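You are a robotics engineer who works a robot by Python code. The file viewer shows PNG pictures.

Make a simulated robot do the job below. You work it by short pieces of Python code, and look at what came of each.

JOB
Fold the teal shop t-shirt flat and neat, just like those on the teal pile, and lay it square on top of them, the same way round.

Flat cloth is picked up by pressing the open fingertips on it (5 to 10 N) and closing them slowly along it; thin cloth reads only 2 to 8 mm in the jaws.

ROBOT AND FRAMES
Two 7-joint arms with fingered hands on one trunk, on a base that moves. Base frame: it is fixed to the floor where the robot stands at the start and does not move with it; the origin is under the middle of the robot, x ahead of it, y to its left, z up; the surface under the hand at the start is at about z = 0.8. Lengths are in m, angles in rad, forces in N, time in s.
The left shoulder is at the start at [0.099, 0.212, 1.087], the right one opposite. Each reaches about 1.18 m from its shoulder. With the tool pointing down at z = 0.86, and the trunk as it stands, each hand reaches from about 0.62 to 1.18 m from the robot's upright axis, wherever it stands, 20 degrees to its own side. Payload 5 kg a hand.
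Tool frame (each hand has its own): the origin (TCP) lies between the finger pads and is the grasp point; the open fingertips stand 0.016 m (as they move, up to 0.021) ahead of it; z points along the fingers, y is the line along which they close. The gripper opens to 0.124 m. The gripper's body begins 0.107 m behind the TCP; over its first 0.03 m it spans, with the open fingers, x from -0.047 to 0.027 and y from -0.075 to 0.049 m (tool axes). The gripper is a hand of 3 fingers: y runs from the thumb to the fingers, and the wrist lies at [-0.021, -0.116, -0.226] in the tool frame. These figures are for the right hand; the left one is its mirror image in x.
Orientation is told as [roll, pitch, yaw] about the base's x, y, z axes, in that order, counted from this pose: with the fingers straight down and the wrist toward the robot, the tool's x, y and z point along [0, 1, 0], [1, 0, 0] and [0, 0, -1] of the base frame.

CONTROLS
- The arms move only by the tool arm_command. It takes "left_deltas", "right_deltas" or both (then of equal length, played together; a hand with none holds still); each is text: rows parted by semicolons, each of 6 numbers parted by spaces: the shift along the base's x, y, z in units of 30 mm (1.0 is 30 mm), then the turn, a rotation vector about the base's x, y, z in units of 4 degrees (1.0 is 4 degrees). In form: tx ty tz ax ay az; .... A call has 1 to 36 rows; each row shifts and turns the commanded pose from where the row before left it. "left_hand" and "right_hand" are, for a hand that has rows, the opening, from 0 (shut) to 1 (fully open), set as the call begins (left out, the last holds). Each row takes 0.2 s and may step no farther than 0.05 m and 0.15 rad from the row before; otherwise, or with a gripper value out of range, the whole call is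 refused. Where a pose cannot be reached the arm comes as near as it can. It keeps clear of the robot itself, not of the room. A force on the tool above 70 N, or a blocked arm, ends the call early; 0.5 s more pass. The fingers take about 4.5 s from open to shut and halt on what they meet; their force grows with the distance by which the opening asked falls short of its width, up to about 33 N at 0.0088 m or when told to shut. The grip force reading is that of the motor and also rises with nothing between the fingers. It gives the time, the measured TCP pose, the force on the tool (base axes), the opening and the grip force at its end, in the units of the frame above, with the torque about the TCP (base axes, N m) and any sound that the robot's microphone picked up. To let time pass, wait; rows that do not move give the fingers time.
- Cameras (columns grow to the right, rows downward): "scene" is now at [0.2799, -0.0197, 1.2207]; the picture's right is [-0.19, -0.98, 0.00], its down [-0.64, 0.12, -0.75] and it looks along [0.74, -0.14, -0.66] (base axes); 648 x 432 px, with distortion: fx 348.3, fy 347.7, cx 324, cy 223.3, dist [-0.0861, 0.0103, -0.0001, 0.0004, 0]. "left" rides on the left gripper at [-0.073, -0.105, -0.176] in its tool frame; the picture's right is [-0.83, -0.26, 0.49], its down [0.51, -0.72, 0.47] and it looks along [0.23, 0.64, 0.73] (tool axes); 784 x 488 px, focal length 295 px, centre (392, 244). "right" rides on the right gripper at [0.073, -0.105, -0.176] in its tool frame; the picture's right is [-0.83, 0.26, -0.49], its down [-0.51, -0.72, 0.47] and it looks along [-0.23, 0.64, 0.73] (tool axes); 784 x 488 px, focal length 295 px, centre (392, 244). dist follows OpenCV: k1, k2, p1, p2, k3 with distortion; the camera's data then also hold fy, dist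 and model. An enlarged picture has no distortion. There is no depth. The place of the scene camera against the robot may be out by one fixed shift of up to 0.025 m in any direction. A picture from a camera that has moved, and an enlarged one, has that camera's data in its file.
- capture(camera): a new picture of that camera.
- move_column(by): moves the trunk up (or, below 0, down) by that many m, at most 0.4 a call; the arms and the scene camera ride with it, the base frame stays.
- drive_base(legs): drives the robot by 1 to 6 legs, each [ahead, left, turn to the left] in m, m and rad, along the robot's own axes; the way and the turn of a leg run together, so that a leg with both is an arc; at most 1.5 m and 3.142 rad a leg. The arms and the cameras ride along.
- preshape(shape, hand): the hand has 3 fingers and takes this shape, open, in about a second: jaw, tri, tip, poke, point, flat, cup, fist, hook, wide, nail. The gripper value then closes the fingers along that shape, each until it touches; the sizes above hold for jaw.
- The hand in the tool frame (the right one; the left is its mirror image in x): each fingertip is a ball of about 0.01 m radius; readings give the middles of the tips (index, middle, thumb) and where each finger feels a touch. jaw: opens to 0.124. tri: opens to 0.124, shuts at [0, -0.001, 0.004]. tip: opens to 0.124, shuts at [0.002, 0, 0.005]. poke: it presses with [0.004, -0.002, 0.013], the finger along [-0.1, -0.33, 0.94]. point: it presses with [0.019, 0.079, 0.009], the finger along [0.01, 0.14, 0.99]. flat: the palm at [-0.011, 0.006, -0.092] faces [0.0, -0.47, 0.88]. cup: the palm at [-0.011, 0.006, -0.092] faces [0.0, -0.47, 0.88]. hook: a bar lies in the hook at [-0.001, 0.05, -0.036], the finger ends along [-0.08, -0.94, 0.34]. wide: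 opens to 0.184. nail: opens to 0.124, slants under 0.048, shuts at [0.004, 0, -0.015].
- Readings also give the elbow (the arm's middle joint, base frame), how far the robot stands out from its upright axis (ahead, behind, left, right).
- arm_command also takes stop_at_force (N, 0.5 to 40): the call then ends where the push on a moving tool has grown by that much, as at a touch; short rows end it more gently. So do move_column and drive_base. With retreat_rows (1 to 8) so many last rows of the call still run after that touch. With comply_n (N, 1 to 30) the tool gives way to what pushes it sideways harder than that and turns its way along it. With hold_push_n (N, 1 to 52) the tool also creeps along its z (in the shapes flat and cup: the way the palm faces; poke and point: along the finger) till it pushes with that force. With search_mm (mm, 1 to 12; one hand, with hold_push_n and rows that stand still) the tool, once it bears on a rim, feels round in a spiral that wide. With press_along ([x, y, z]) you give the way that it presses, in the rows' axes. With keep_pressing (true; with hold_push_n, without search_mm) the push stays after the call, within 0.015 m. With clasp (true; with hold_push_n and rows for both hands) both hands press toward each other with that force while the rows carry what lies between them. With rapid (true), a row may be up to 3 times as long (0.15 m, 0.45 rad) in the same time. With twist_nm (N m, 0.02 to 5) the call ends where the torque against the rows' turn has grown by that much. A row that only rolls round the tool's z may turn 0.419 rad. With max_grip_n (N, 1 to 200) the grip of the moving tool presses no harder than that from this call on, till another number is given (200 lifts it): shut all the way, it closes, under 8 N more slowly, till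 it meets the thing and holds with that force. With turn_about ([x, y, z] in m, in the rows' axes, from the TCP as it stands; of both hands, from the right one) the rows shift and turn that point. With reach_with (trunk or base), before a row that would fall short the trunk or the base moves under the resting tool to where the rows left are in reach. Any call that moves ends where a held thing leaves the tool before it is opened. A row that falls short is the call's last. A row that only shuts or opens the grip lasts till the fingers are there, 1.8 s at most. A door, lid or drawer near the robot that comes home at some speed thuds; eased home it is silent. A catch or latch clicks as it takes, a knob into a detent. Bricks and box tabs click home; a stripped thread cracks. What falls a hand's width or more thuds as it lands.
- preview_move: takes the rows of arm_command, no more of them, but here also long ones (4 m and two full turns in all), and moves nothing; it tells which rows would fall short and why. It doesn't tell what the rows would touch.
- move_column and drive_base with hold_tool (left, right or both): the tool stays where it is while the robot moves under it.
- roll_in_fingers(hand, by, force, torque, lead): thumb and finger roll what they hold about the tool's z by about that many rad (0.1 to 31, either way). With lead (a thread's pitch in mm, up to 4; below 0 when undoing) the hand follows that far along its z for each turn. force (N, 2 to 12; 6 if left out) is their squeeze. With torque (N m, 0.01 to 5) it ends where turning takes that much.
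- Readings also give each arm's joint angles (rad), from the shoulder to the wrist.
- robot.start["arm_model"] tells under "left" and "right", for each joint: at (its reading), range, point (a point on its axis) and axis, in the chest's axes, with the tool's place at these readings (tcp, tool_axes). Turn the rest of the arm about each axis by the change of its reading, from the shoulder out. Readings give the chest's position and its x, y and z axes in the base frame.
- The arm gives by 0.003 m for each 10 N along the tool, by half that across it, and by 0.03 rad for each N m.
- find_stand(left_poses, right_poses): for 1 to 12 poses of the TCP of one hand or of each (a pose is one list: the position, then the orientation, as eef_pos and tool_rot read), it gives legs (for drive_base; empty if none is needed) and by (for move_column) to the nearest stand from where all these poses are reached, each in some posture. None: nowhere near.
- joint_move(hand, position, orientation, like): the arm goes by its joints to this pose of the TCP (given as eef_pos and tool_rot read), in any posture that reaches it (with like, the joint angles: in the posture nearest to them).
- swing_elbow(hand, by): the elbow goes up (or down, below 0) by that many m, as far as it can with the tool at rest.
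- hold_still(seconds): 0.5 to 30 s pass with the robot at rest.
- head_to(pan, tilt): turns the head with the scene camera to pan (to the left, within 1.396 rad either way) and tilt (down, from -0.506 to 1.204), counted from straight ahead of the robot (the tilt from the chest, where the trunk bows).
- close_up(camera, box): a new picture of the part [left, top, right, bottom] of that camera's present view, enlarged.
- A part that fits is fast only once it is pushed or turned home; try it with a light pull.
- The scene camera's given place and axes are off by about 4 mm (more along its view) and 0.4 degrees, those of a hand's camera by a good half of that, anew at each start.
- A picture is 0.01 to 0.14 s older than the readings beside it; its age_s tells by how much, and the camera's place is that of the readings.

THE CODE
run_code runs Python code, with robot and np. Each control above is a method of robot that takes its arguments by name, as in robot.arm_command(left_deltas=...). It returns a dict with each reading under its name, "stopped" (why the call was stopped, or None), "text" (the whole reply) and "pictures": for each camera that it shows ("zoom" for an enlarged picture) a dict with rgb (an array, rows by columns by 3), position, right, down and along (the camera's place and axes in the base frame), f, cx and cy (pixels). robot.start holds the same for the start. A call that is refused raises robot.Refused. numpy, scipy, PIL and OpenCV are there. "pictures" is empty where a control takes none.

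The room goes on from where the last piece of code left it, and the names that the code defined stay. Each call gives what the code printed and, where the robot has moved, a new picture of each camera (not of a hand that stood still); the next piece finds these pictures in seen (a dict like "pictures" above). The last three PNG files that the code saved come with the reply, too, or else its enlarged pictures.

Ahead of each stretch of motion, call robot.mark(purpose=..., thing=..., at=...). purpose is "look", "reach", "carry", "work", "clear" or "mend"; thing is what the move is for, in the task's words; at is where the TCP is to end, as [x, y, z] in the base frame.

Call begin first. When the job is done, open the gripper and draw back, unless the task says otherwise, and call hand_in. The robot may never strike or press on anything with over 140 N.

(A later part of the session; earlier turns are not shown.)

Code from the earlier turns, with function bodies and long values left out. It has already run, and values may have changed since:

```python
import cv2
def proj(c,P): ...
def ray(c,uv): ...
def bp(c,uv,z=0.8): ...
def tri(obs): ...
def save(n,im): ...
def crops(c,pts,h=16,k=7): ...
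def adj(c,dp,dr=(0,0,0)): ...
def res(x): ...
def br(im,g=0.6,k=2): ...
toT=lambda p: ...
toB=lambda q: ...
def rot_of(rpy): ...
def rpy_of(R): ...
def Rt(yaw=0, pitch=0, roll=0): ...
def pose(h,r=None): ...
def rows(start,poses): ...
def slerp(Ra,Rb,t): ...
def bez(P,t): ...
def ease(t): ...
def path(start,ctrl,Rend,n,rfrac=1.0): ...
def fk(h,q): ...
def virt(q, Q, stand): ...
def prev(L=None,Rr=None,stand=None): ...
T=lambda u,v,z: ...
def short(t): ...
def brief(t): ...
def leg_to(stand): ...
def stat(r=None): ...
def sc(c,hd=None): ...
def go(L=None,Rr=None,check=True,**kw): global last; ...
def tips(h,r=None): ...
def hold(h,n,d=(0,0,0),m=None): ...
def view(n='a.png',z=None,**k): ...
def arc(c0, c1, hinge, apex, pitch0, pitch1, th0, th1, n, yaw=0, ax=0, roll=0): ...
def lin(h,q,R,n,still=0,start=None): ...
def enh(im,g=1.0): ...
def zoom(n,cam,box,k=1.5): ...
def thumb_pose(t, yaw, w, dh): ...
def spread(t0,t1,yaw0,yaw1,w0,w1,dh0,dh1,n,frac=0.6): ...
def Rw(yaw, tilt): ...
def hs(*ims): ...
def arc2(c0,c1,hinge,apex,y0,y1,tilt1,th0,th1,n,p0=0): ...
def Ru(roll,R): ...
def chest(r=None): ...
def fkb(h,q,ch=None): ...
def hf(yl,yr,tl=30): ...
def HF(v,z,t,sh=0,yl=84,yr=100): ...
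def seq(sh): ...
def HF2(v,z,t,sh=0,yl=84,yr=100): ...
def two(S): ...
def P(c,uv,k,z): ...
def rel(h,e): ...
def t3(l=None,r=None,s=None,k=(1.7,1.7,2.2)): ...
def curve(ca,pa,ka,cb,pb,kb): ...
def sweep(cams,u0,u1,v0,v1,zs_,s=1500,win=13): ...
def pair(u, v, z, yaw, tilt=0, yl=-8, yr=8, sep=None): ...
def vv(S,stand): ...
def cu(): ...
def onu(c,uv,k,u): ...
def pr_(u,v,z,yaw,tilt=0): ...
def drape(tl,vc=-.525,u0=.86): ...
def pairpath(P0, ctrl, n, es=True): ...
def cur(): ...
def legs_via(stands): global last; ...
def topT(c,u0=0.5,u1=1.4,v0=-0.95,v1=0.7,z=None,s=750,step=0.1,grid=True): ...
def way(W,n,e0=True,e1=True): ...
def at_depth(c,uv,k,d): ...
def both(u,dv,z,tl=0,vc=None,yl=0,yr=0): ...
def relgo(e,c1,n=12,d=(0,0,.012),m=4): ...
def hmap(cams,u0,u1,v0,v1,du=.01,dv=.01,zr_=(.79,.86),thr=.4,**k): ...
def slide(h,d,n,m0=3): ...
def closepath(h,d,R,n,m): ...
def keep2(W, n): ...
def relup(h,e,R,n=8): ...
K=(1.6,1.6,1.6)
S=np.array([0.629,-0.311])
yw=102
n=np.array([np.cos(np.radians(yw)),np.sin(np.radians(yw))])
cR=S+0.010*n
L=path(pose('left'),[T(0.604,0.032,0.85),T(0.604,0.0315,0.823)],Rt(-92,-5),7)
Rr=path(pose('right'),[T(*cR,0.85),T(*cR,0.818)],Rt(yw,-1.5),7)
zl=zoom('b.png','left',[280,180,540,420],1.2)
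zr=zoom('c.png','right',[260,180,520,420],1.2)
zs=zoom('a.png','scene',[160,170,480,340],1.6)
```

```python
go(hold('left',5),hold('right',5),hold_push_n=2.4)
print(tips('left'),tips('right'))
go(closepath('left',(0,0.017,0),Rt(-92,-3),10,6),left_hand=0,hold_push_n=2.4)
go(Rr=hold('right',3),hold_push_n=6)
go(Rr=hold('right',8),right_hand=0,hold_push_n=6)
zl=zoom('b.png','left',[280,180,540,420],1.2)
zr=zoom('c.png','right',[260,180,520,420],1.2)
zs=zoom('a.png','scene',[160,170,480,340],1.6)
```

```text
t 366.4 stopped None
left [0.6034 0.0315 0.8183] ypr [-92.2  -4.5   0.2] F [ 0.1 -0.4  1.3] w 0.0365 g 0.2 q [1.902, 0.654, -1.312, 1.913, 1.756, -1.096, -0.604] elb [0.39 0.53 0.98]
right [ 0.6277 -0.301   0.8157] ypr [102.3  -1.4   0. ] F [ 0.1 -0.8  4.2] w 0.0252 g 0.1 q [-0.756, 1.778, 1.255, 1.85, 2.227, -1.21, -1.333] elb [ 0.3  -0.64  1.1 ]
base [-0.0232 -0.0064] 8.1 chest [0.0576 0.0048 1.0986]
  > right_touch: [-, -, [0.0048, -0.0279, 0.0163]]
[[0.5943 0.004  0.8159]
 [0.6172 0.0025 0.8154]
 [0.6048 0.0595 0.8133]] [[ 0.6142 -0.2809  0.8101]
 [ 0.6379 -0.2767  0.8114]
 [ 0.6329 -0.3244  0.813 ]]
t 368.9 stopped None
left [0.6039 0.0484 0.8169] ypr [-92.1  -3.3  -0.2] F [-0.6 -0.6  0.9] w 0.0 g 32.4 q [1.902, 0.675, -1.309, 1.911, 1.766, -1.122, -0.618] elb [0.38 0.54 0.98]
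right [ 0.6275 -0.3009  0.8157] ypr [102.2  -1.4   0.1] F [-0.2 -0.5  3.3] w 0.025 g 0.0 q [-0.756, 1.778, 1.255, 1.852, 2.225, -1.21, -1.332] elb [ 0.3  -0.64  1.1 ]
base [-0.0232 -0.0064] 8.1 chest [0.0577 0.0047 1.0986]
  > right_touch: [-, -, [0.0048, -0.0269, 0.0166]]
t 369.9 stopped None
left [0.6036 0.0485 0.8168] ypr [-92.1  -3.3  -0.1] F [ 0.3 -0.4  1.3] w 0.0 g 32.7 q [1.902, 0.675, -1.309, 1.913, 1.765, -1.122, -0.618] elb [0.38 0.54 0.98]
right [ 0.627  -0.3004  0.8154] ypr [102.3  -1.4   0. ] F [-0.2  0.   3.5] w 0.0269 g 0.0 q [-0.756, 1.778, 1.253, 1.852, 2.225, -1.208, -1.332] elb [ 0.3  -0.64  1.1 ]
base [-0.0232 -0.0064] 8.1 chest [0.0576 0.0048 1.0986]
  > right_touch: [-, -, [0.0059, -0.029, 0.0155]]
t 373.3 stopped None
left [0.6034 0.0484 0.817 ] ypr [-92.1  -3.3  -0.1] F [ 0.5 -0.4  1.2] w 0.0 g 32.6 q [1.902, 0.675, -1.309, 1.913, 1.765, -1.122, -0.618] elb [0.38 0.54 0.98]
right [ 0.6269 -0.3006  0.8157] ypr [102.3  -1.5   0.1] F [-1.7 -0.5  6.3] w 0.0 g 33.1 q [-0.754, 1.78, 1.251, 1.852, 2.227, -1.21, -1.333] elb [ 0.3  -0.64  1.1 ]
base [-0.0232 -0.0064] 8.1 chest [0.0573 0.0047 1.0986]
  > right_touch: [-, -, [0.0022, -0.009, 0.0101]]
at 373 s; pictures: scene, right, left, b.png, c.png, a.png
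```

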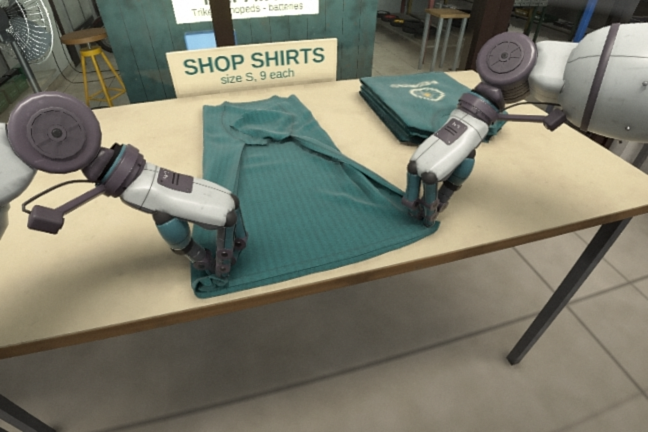

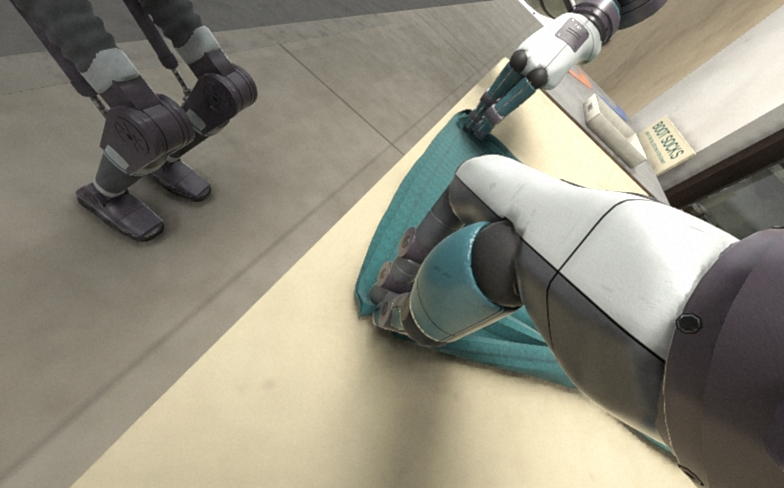

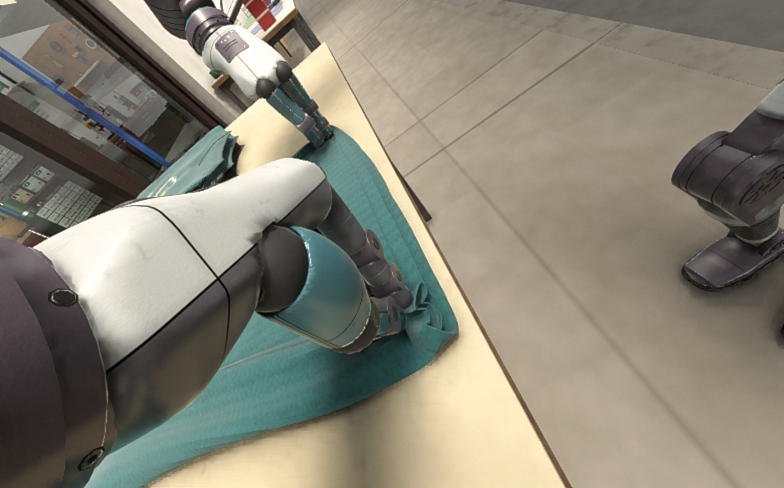

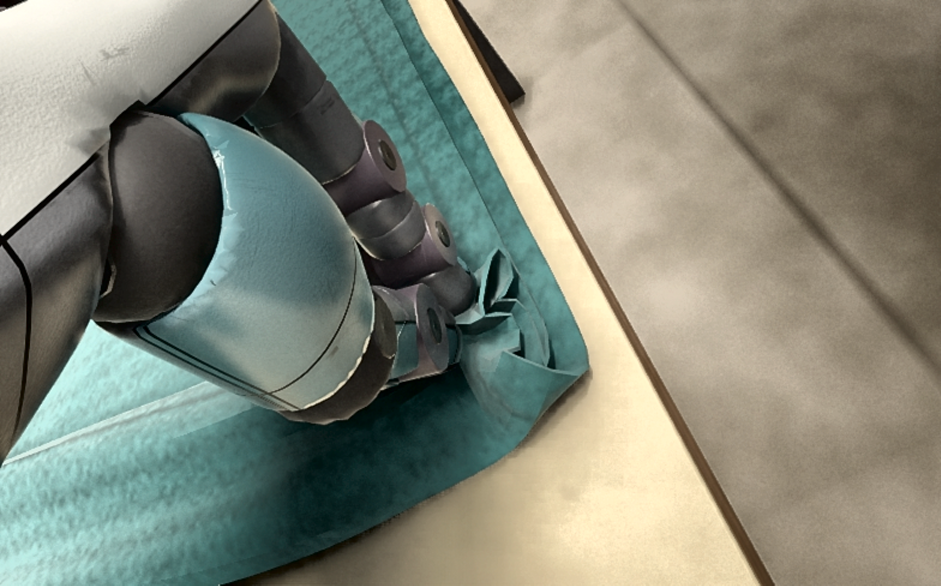

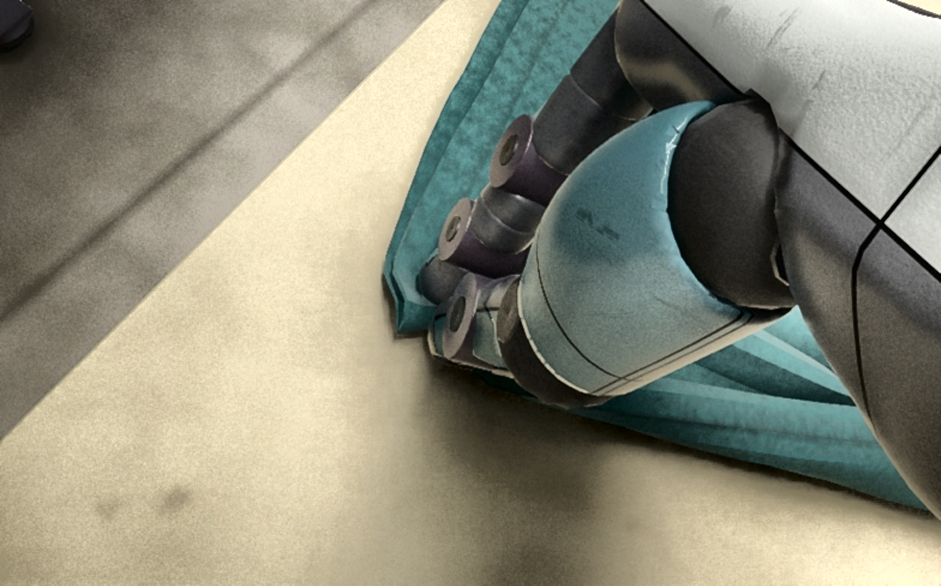

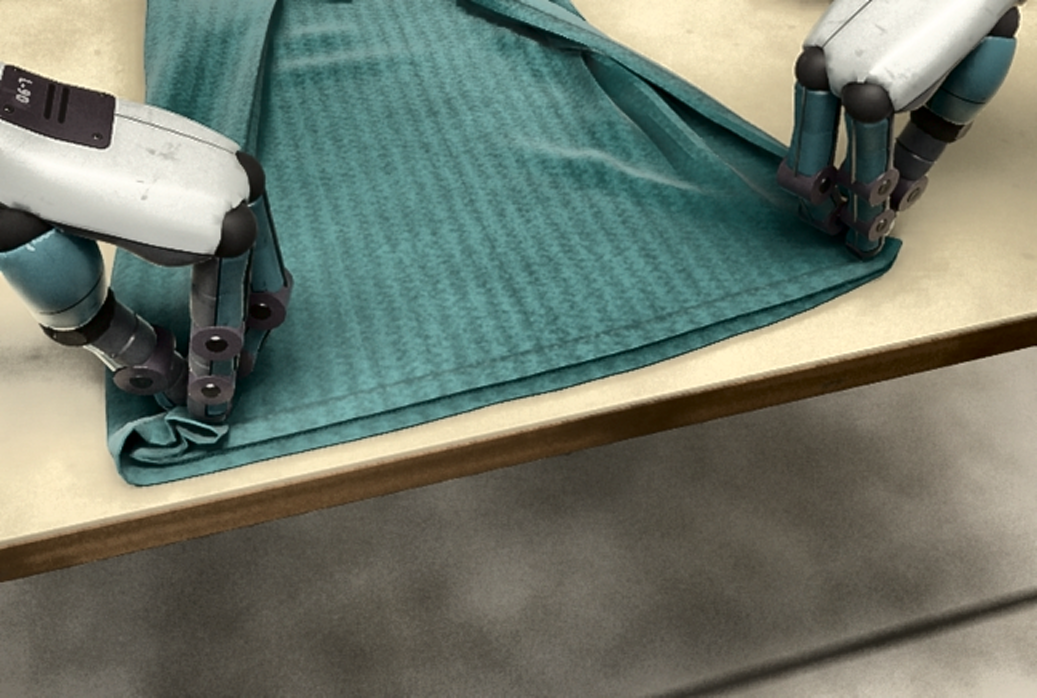

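```python
robot.mark(purpose='work',thing='lower side flaps of the teal t-shirt',at=list(map(float,T(0.60,-0.12,0.826))))
L=path(pose('left'),[T(0.604,0.046,0.845),T(0.603,0.0,0.848),T(0.603,-0.008,0.826)],Rt(-90,0),12)
Rr=path(pose('right'),[T(0.624,-0.298,0.865),T(0.615,-0.26,0.895),T(0.608,-0.205,0.893)],Rt(95,0),12)
go(L,Rr)
zl=zoom('b.png','left',[240,140,600,460],1.2)
zs=zoom('a.png','scene',[160,100,480,340],1.6)
view('c.png',u0=0.5,u1=1.35,v0=-0.35,v1=0.2,s=1200)
```

```text
t 376.2 stopped None
left [ 0.6037 -0.0077  0.8257] ypr [-89.6  -0.1   0.5] F [0.1 0.1 0.1] w 0.0 g 33.3 q [1.957, 0.565, -1.356, 1.913, 1.655, -1.115, -0.435] elb [0.42 0.5  0.99]
right [ 0.6078 -0.2051  0.8911] ypr [95.  -0.2 -0.3] F [-0.1 -0.4 -0.2] w 0.0 g 33.3 q [-0.658, 1.838, 1.307, 2.026, 2.147, -1.115, -0.93] elb [ 0.32 -0.63  1.12]
base [-0.0232 -0.0064] 8.1 chest [0.0575 0.0046 1.0995]
at 376 s; pictures: scene, right, left, b.png, a.png, c.png
```

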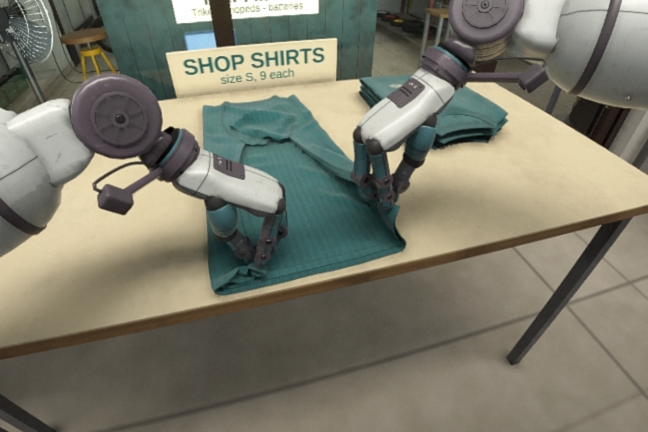

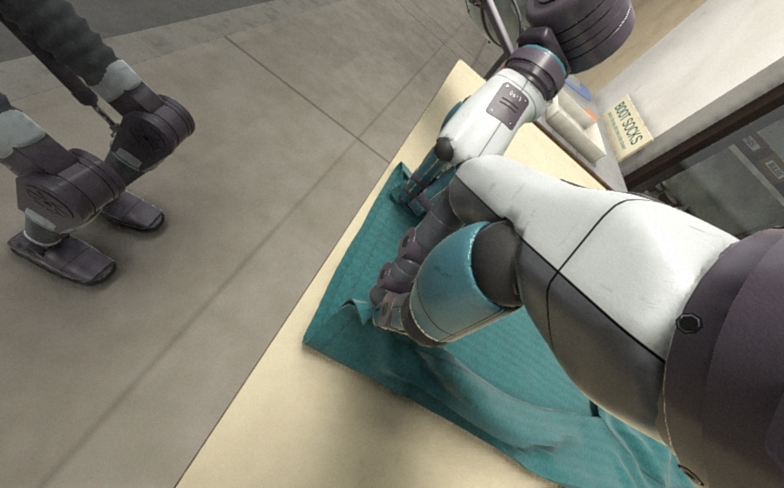

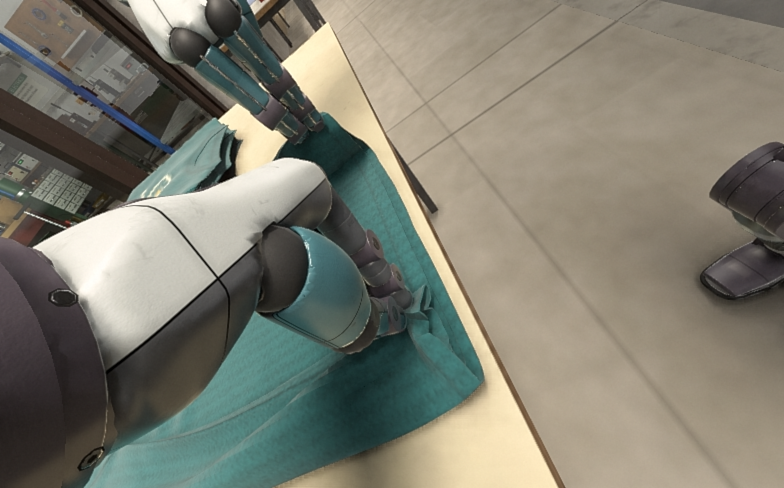

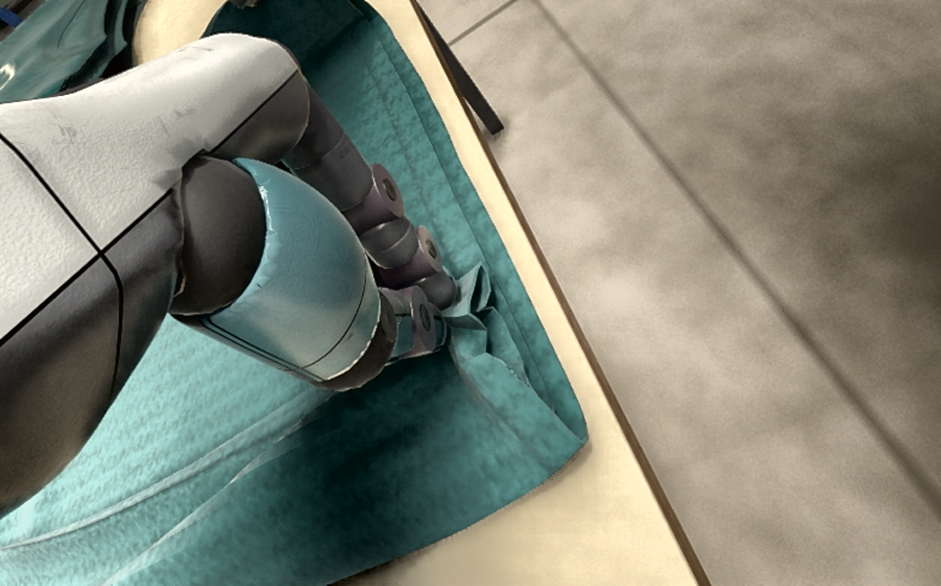

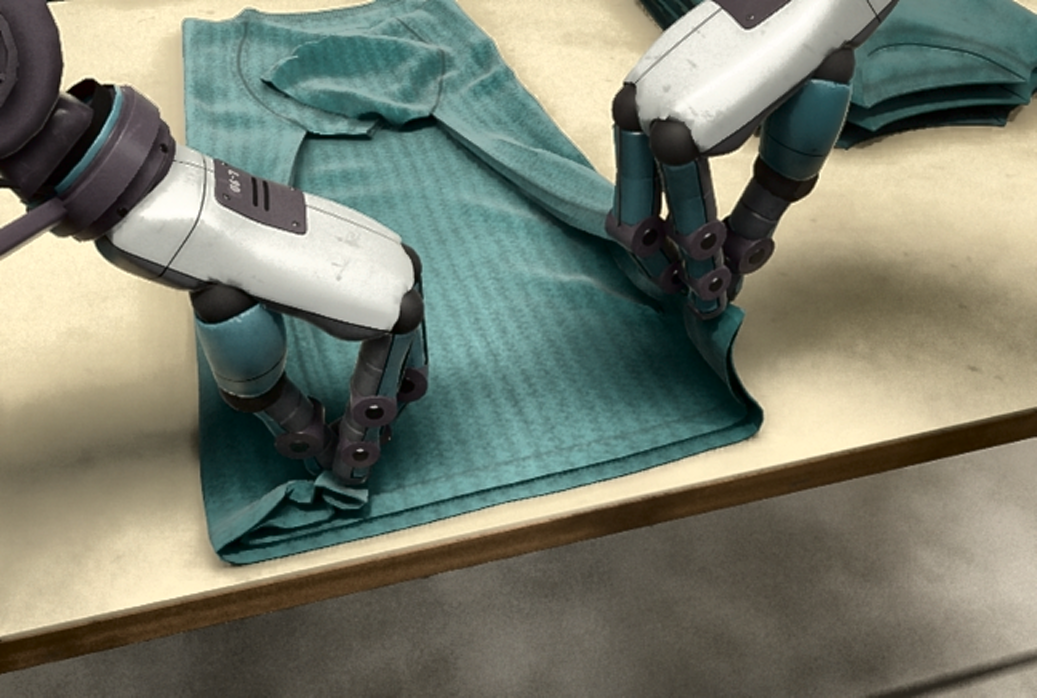

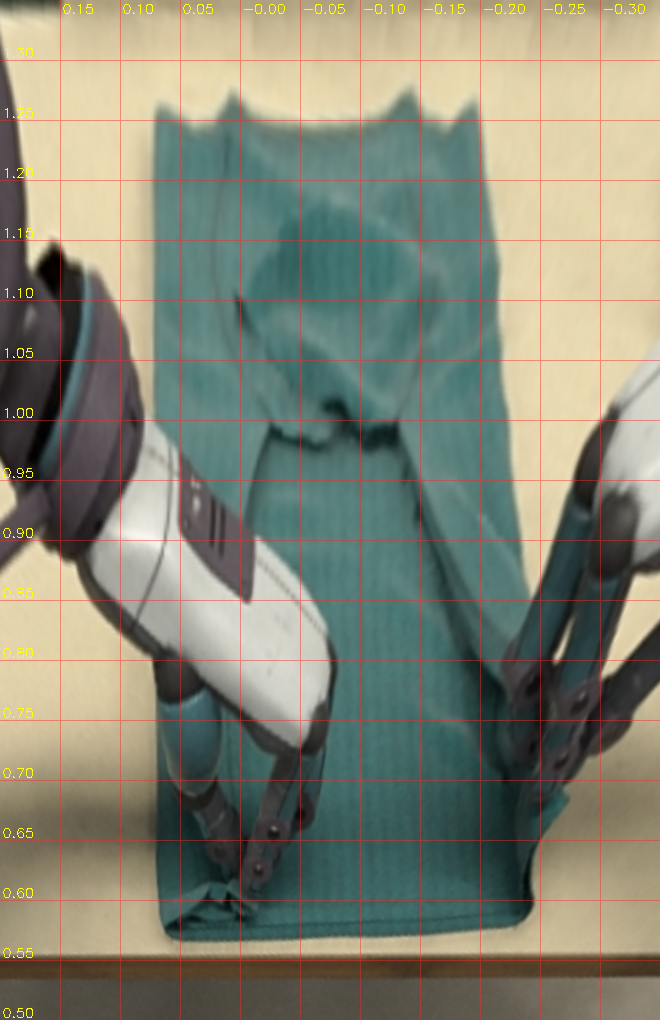

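```python
go(lin('left',T(0.603,-0.018,0.826),Rt(-90),2))
go(hold('left',8,(0,-0.012,0.012),6),left_hand=0.034/0.124)
zl=zoom('b.png','left',[240,140,600,460],1.2)
zs=zoom('a.png','scene',[160,100,480,340],1.6)
```

```text
t 377.2 stopped None
left [ 0.6034 -0.0178  0.8253] ypr [-90.1   0.1  -0.2] F [-0.   0.1  0.2] w 0.0 g 33.3 q [1.958, 0.543, -1.358, 1.899, 1.66, -1.124, -0.429] elb [0.43 0.49 0.99]
right [ 0.608  -0.2052  0.8908] ypr [95.  -0.3 -0.3] F [ 0.3 -0.4 -0.2] w 0.0 g 32.9 q [-0.658, 1.838, 1.307, 2.026, 2.147, -1.114, -0.932] elb [ 0.32 -0.63  1.12]
base [-0.0232 -0.0064] 8.1 chest [0.0578 0.0047 1.0995]
t 378.9 stopped None
left [ 0.6031 -0.0305  0.8366] ypr [-90.1   0.1  -0.2] F [-0.3 -0.1 -0.5] w 0.0329 g 0.2 q [1.972, 0.518, -1.351, 1.895, 1.658, -1.133, -0.405] elb [0.43 0.48 1.  ]
right [ 0.6081 -0.2052  0.8908] ypr [95.  -0.3 -0.3] F [ 0.2 -0.5 -0.3] w 0.0 g 32.4 q [-0.658, 1.838, 1.307, 2.026, 2.147, -1.114, -0.932] elb [ 0.32 -0.63  1.12]
base [-0.0232 -0.0064] 8.1 chest [0.0579 0.0045 1.0995]
at 379 s; pictures: scene, left, b.png, a.png
```

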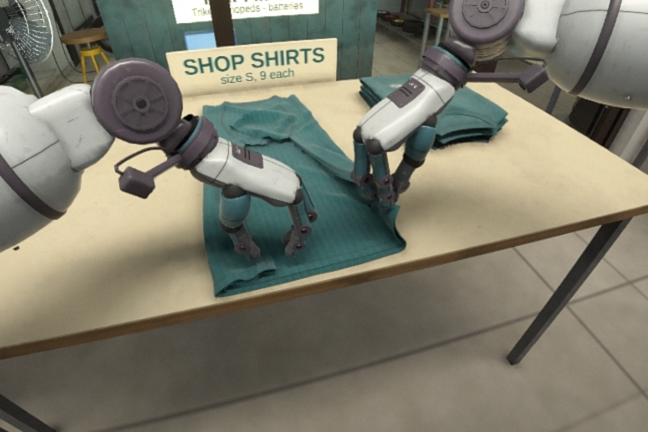

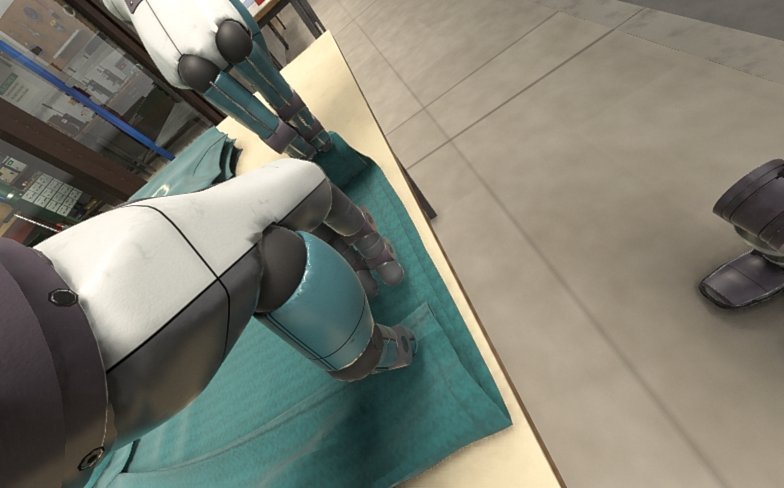

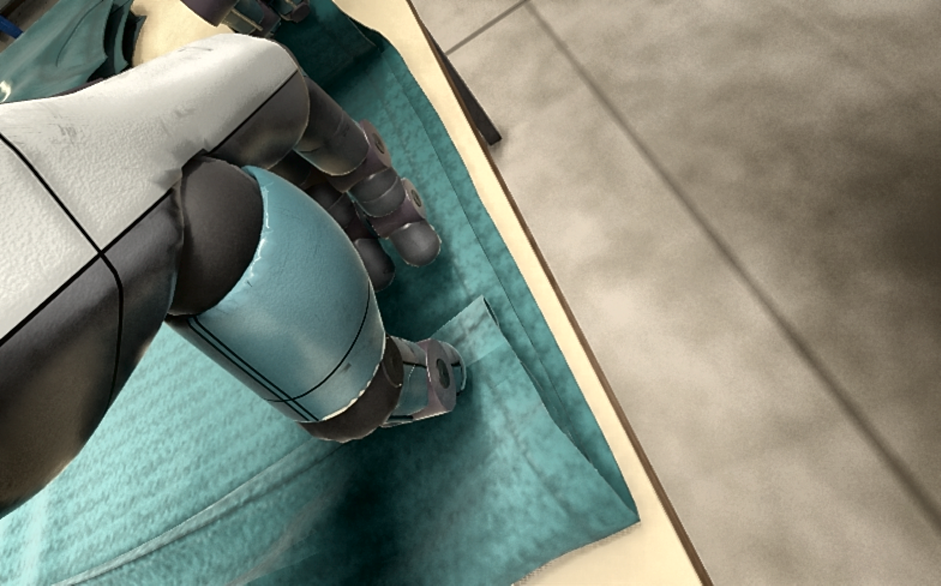

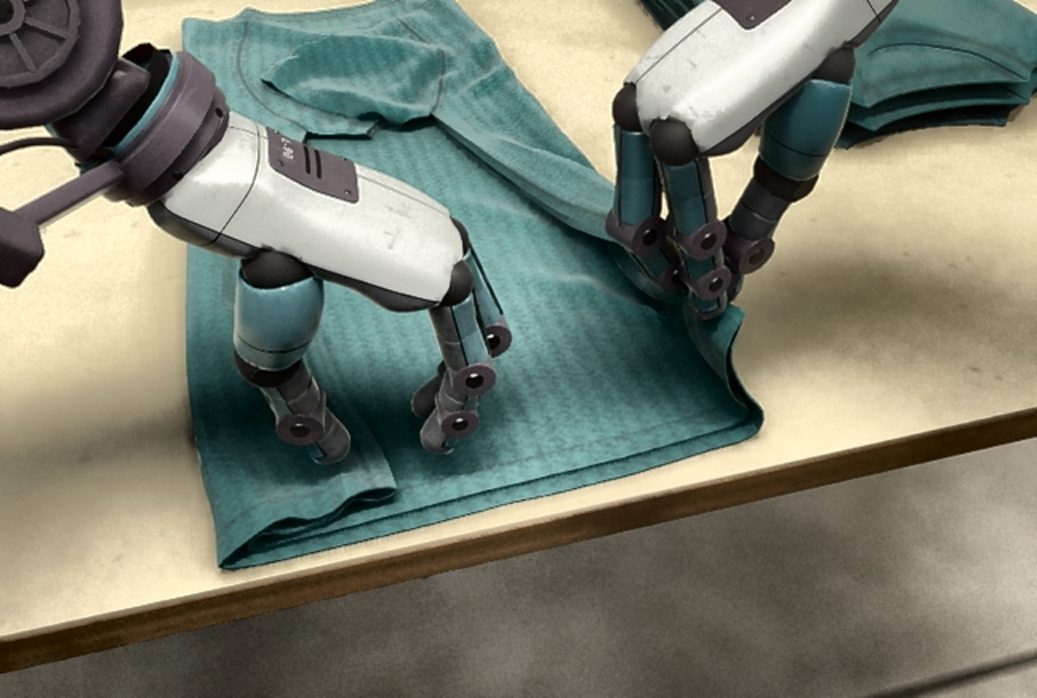

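```python
L=path(pose('left'),[T(0.604,-0.025,0.89),T(0.65,0.06,0.93),T(0.74,0.13,0.93)],Rt(-45,0),12)
Rr=path(pose('right'),[T(0.603,-0.17,0.89),T(0.597,-0.125,0.865),T(0.595,-0.116,0.828)],Rt(90,0),12)
go(L,Rr)
zr=zoom('b.png','right',[200,120,640,488],1.2)
zs=zoom('a.png','scene',[160,80,480,320],1.6)
view('c.png',u0=0.5,u1=1.35,v0=-0.35,v1=0.2,s=1200)
```

```text
t 382.0 stopped None
left [0.7397 0.1303 0.9309] ypr [-45.2   0.   -0.4] F [-0.3 -0.2 -0.5] w 0.0329 g 0.1 q [2.117, 0.709, -1.314, 1.784, 1.466, -1.141, 0.148] elb [0.39 0.55 1.06]
right [ 0.5952 -0.116   0.8278] ypr [89.9  0.2  0.4] F [ 0.1 -0.7  0.1] w 0.0 g 33.4 q [-0.702, 1.976, 1.21, 2.112, 1.976, -0.864, -0.675] elb [ 0.38 -0.59  1.13]
base [-0.0232 -0.0064] 8.1 chest [0.0577 0.0044 1.0994]
at 382 s; pictures: scene, right, left, b.png, a.png, c.png
```

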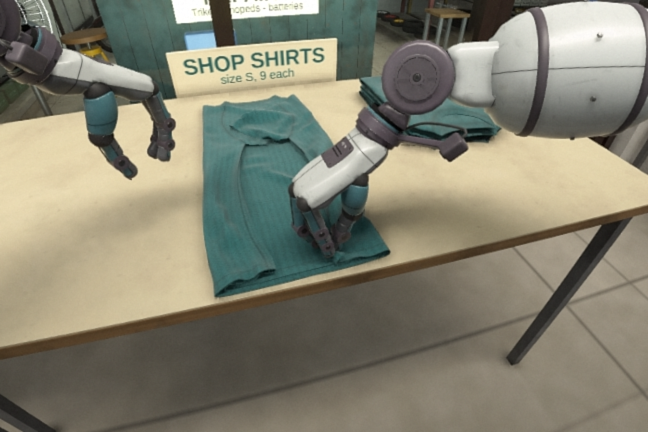

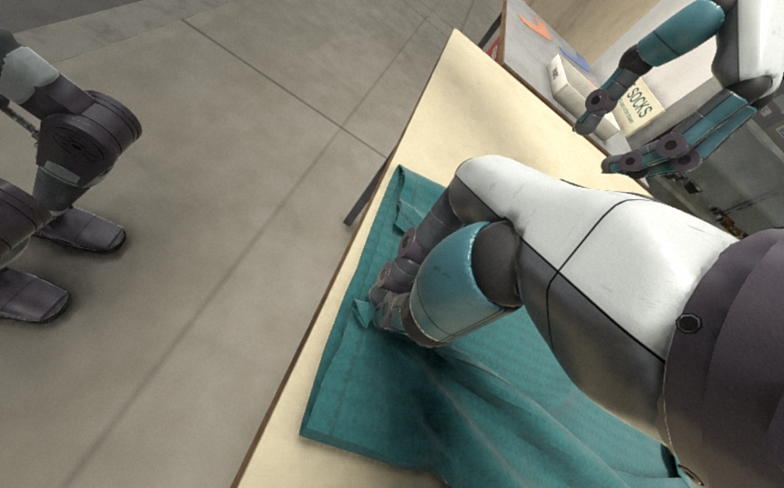

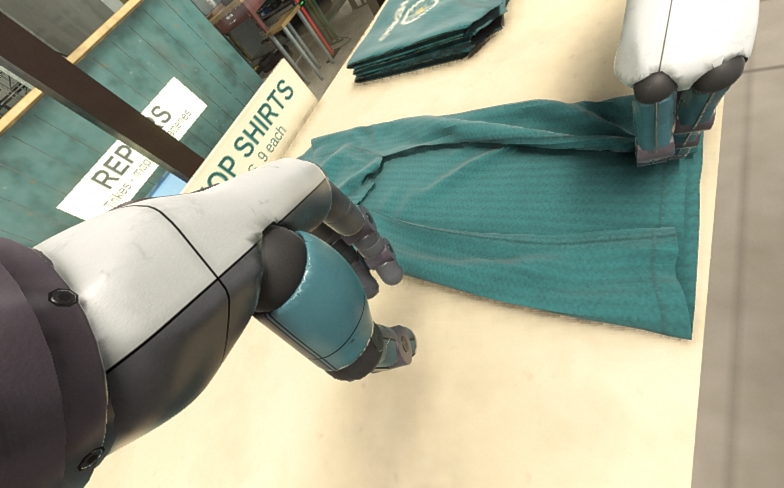

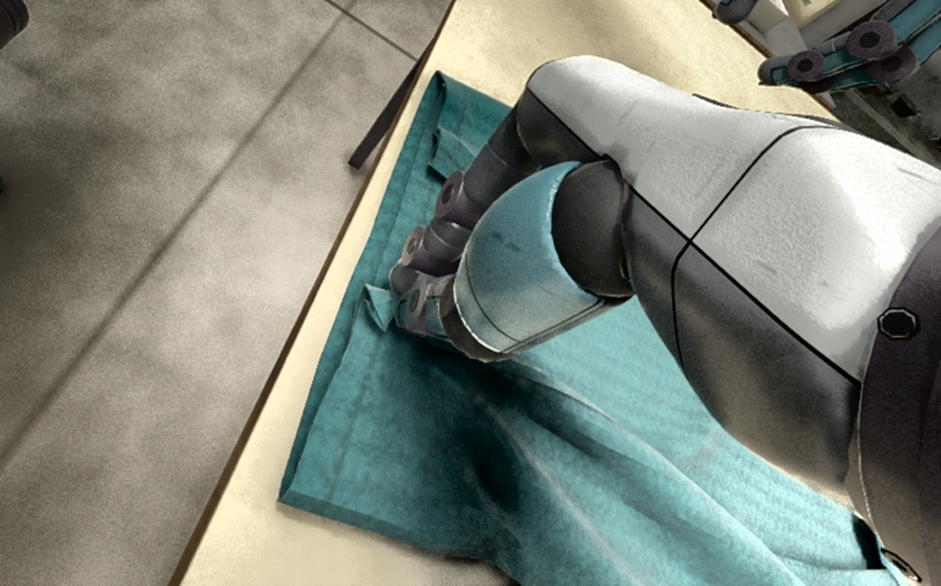

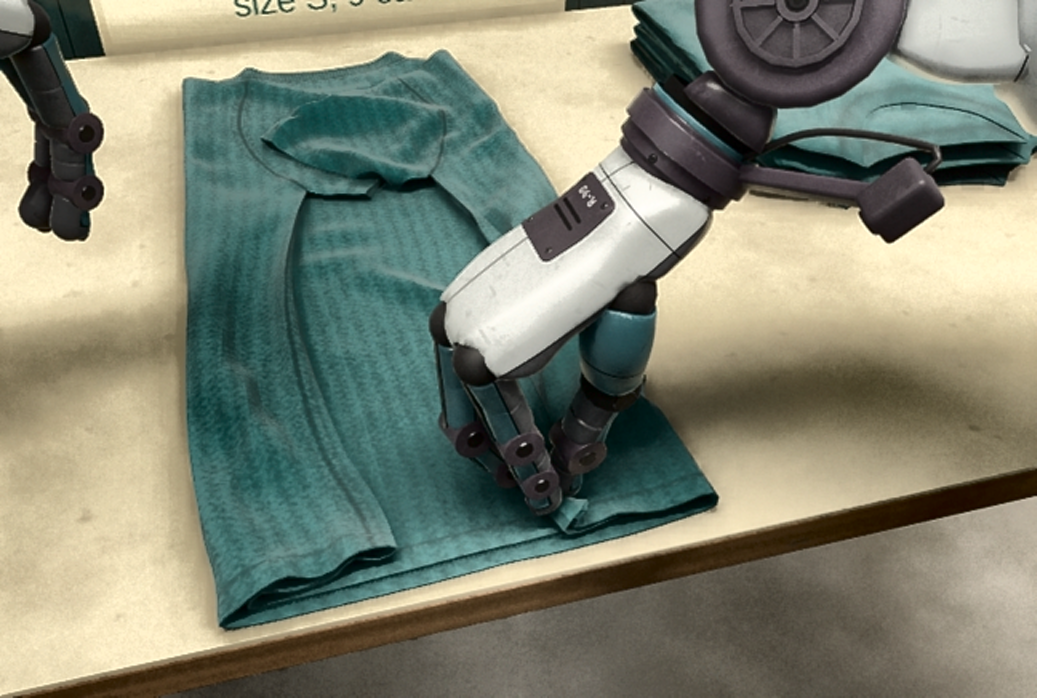

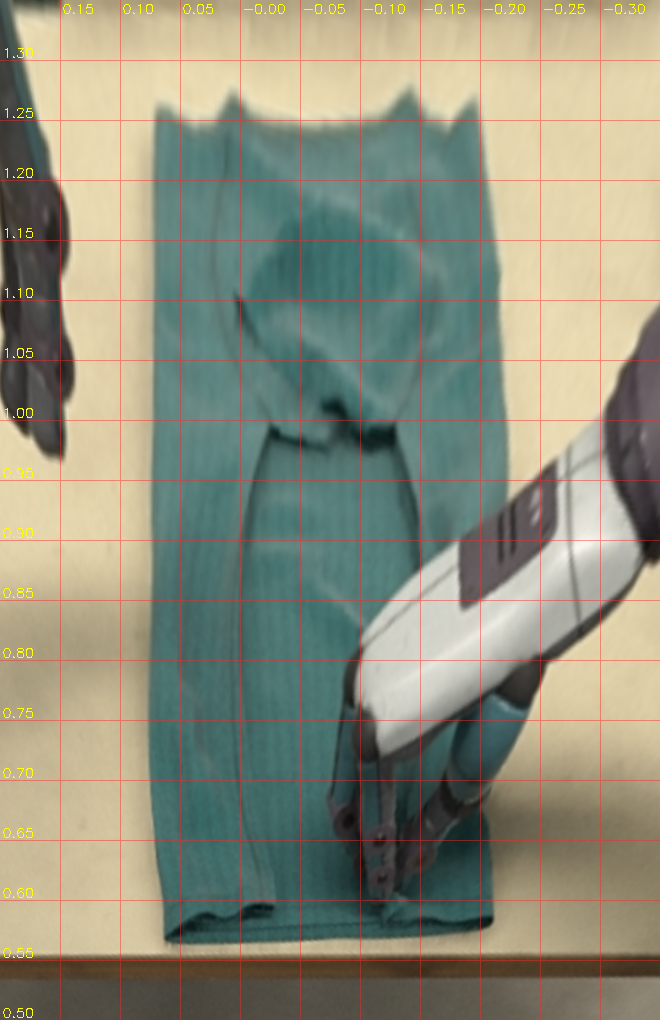

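```python
zl=zoom('a.png','left',[280,70,730,350],1.6)
cl=robot.capture(camera='left')['pictures']['left'];cr=robot.capture(camera='right')['pictures']['right']
save('b.png',np.hstack([topT(cl,0.52,1.32,-0.32,0.12,z=0.805,s=1300,step=0.05),topT(cr,0.52,1.32,-0.32,0.12,z=0.805,s=1300,step=0.05)]))
```

```text
at 382 s; pictures: a.png, b.png
```

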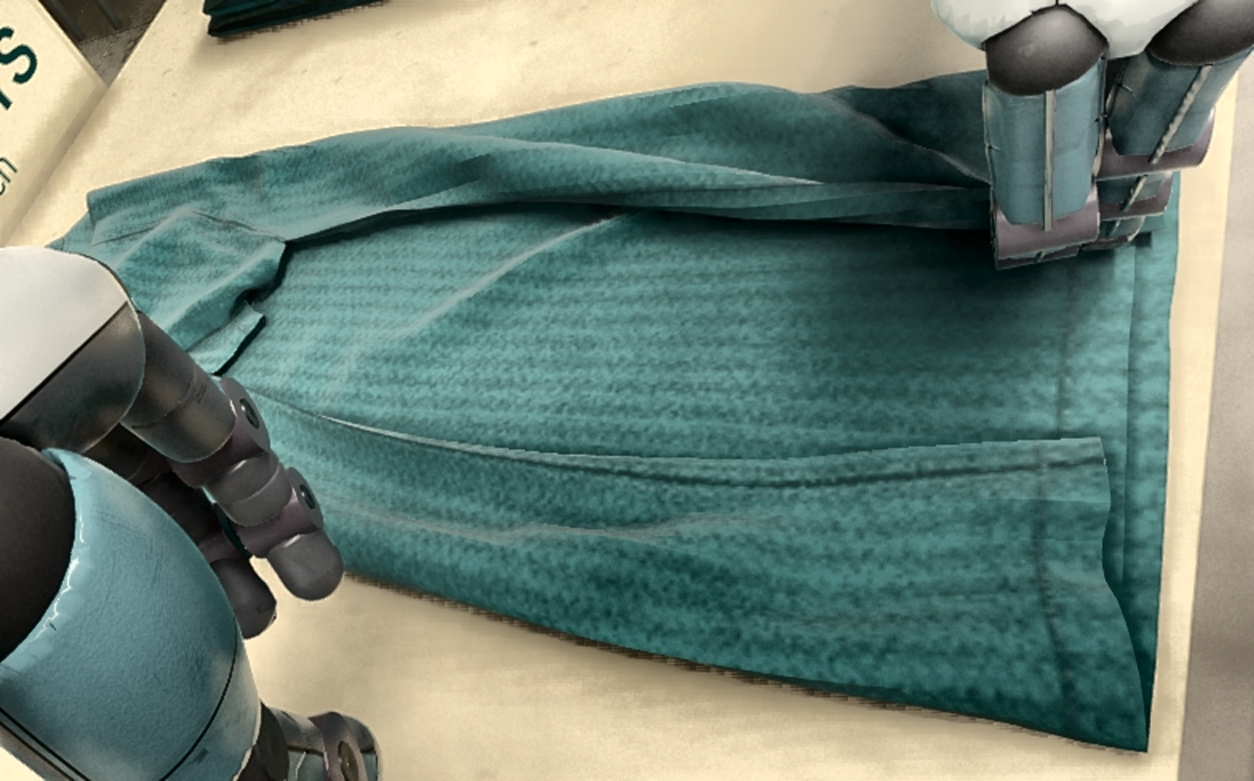

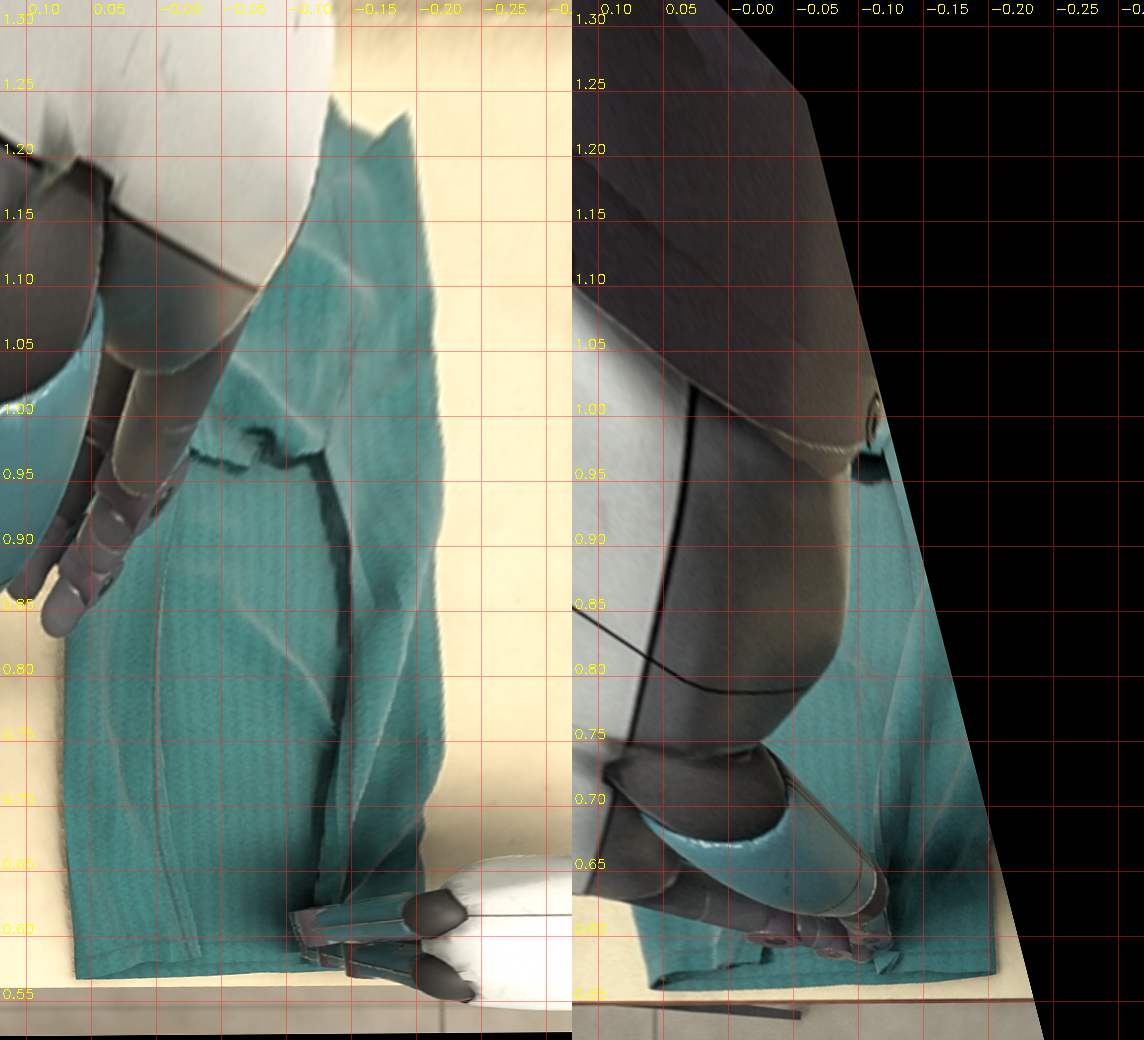

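```python
go(Rr=path(pose('right'),[T(0.585,-0.112,0.836),T(0.578,-0.110,0.828)],Rt(90),5))
zl=zoom('a.png','left',[280,70,730,350],1.6)
cl=robot.capture(camera='left')['pictures']['left'];cr=robot.capture(camera='right')['pictures']['right']
save('b.png',np.hstack([topT(cl,0.52,1.32,-0.32,0.12,z=0.805,s=1300,step=0.05),topT(cr,0.52,1.32,-0.32,0.12,z=0.805,s=1300,step=0.05)]))
```

```text
t 383.3 stopped None
left [0.7401 0.1305 0.9306] ypr [-45.1   0.   -0.3] F [-0.7  0.1 -0.7] w 0.0329 g 0.0 q [2.117, 0.709, -1.314, 1.785, 1.464, -1.141, 0.15] elb [0.39 0.55 1.06]
right [ 0.5779 -0.1099  0.8279] ypr [89.9 -0.1 -0.2] F [ 0.8 -0.7 -0.2] w 0.0 g 33.2 q [-0.689, 1.962, 1.197, 2.164, 1.939, -0.84, -0.634] elb [ 0.37 -0.6   1.13]
base [-0.0231 -0.0063] 8.1 chest [0.0581 0.0046 1.0993]
at 383 s; pictures: scene, right, a.png, b.png
```

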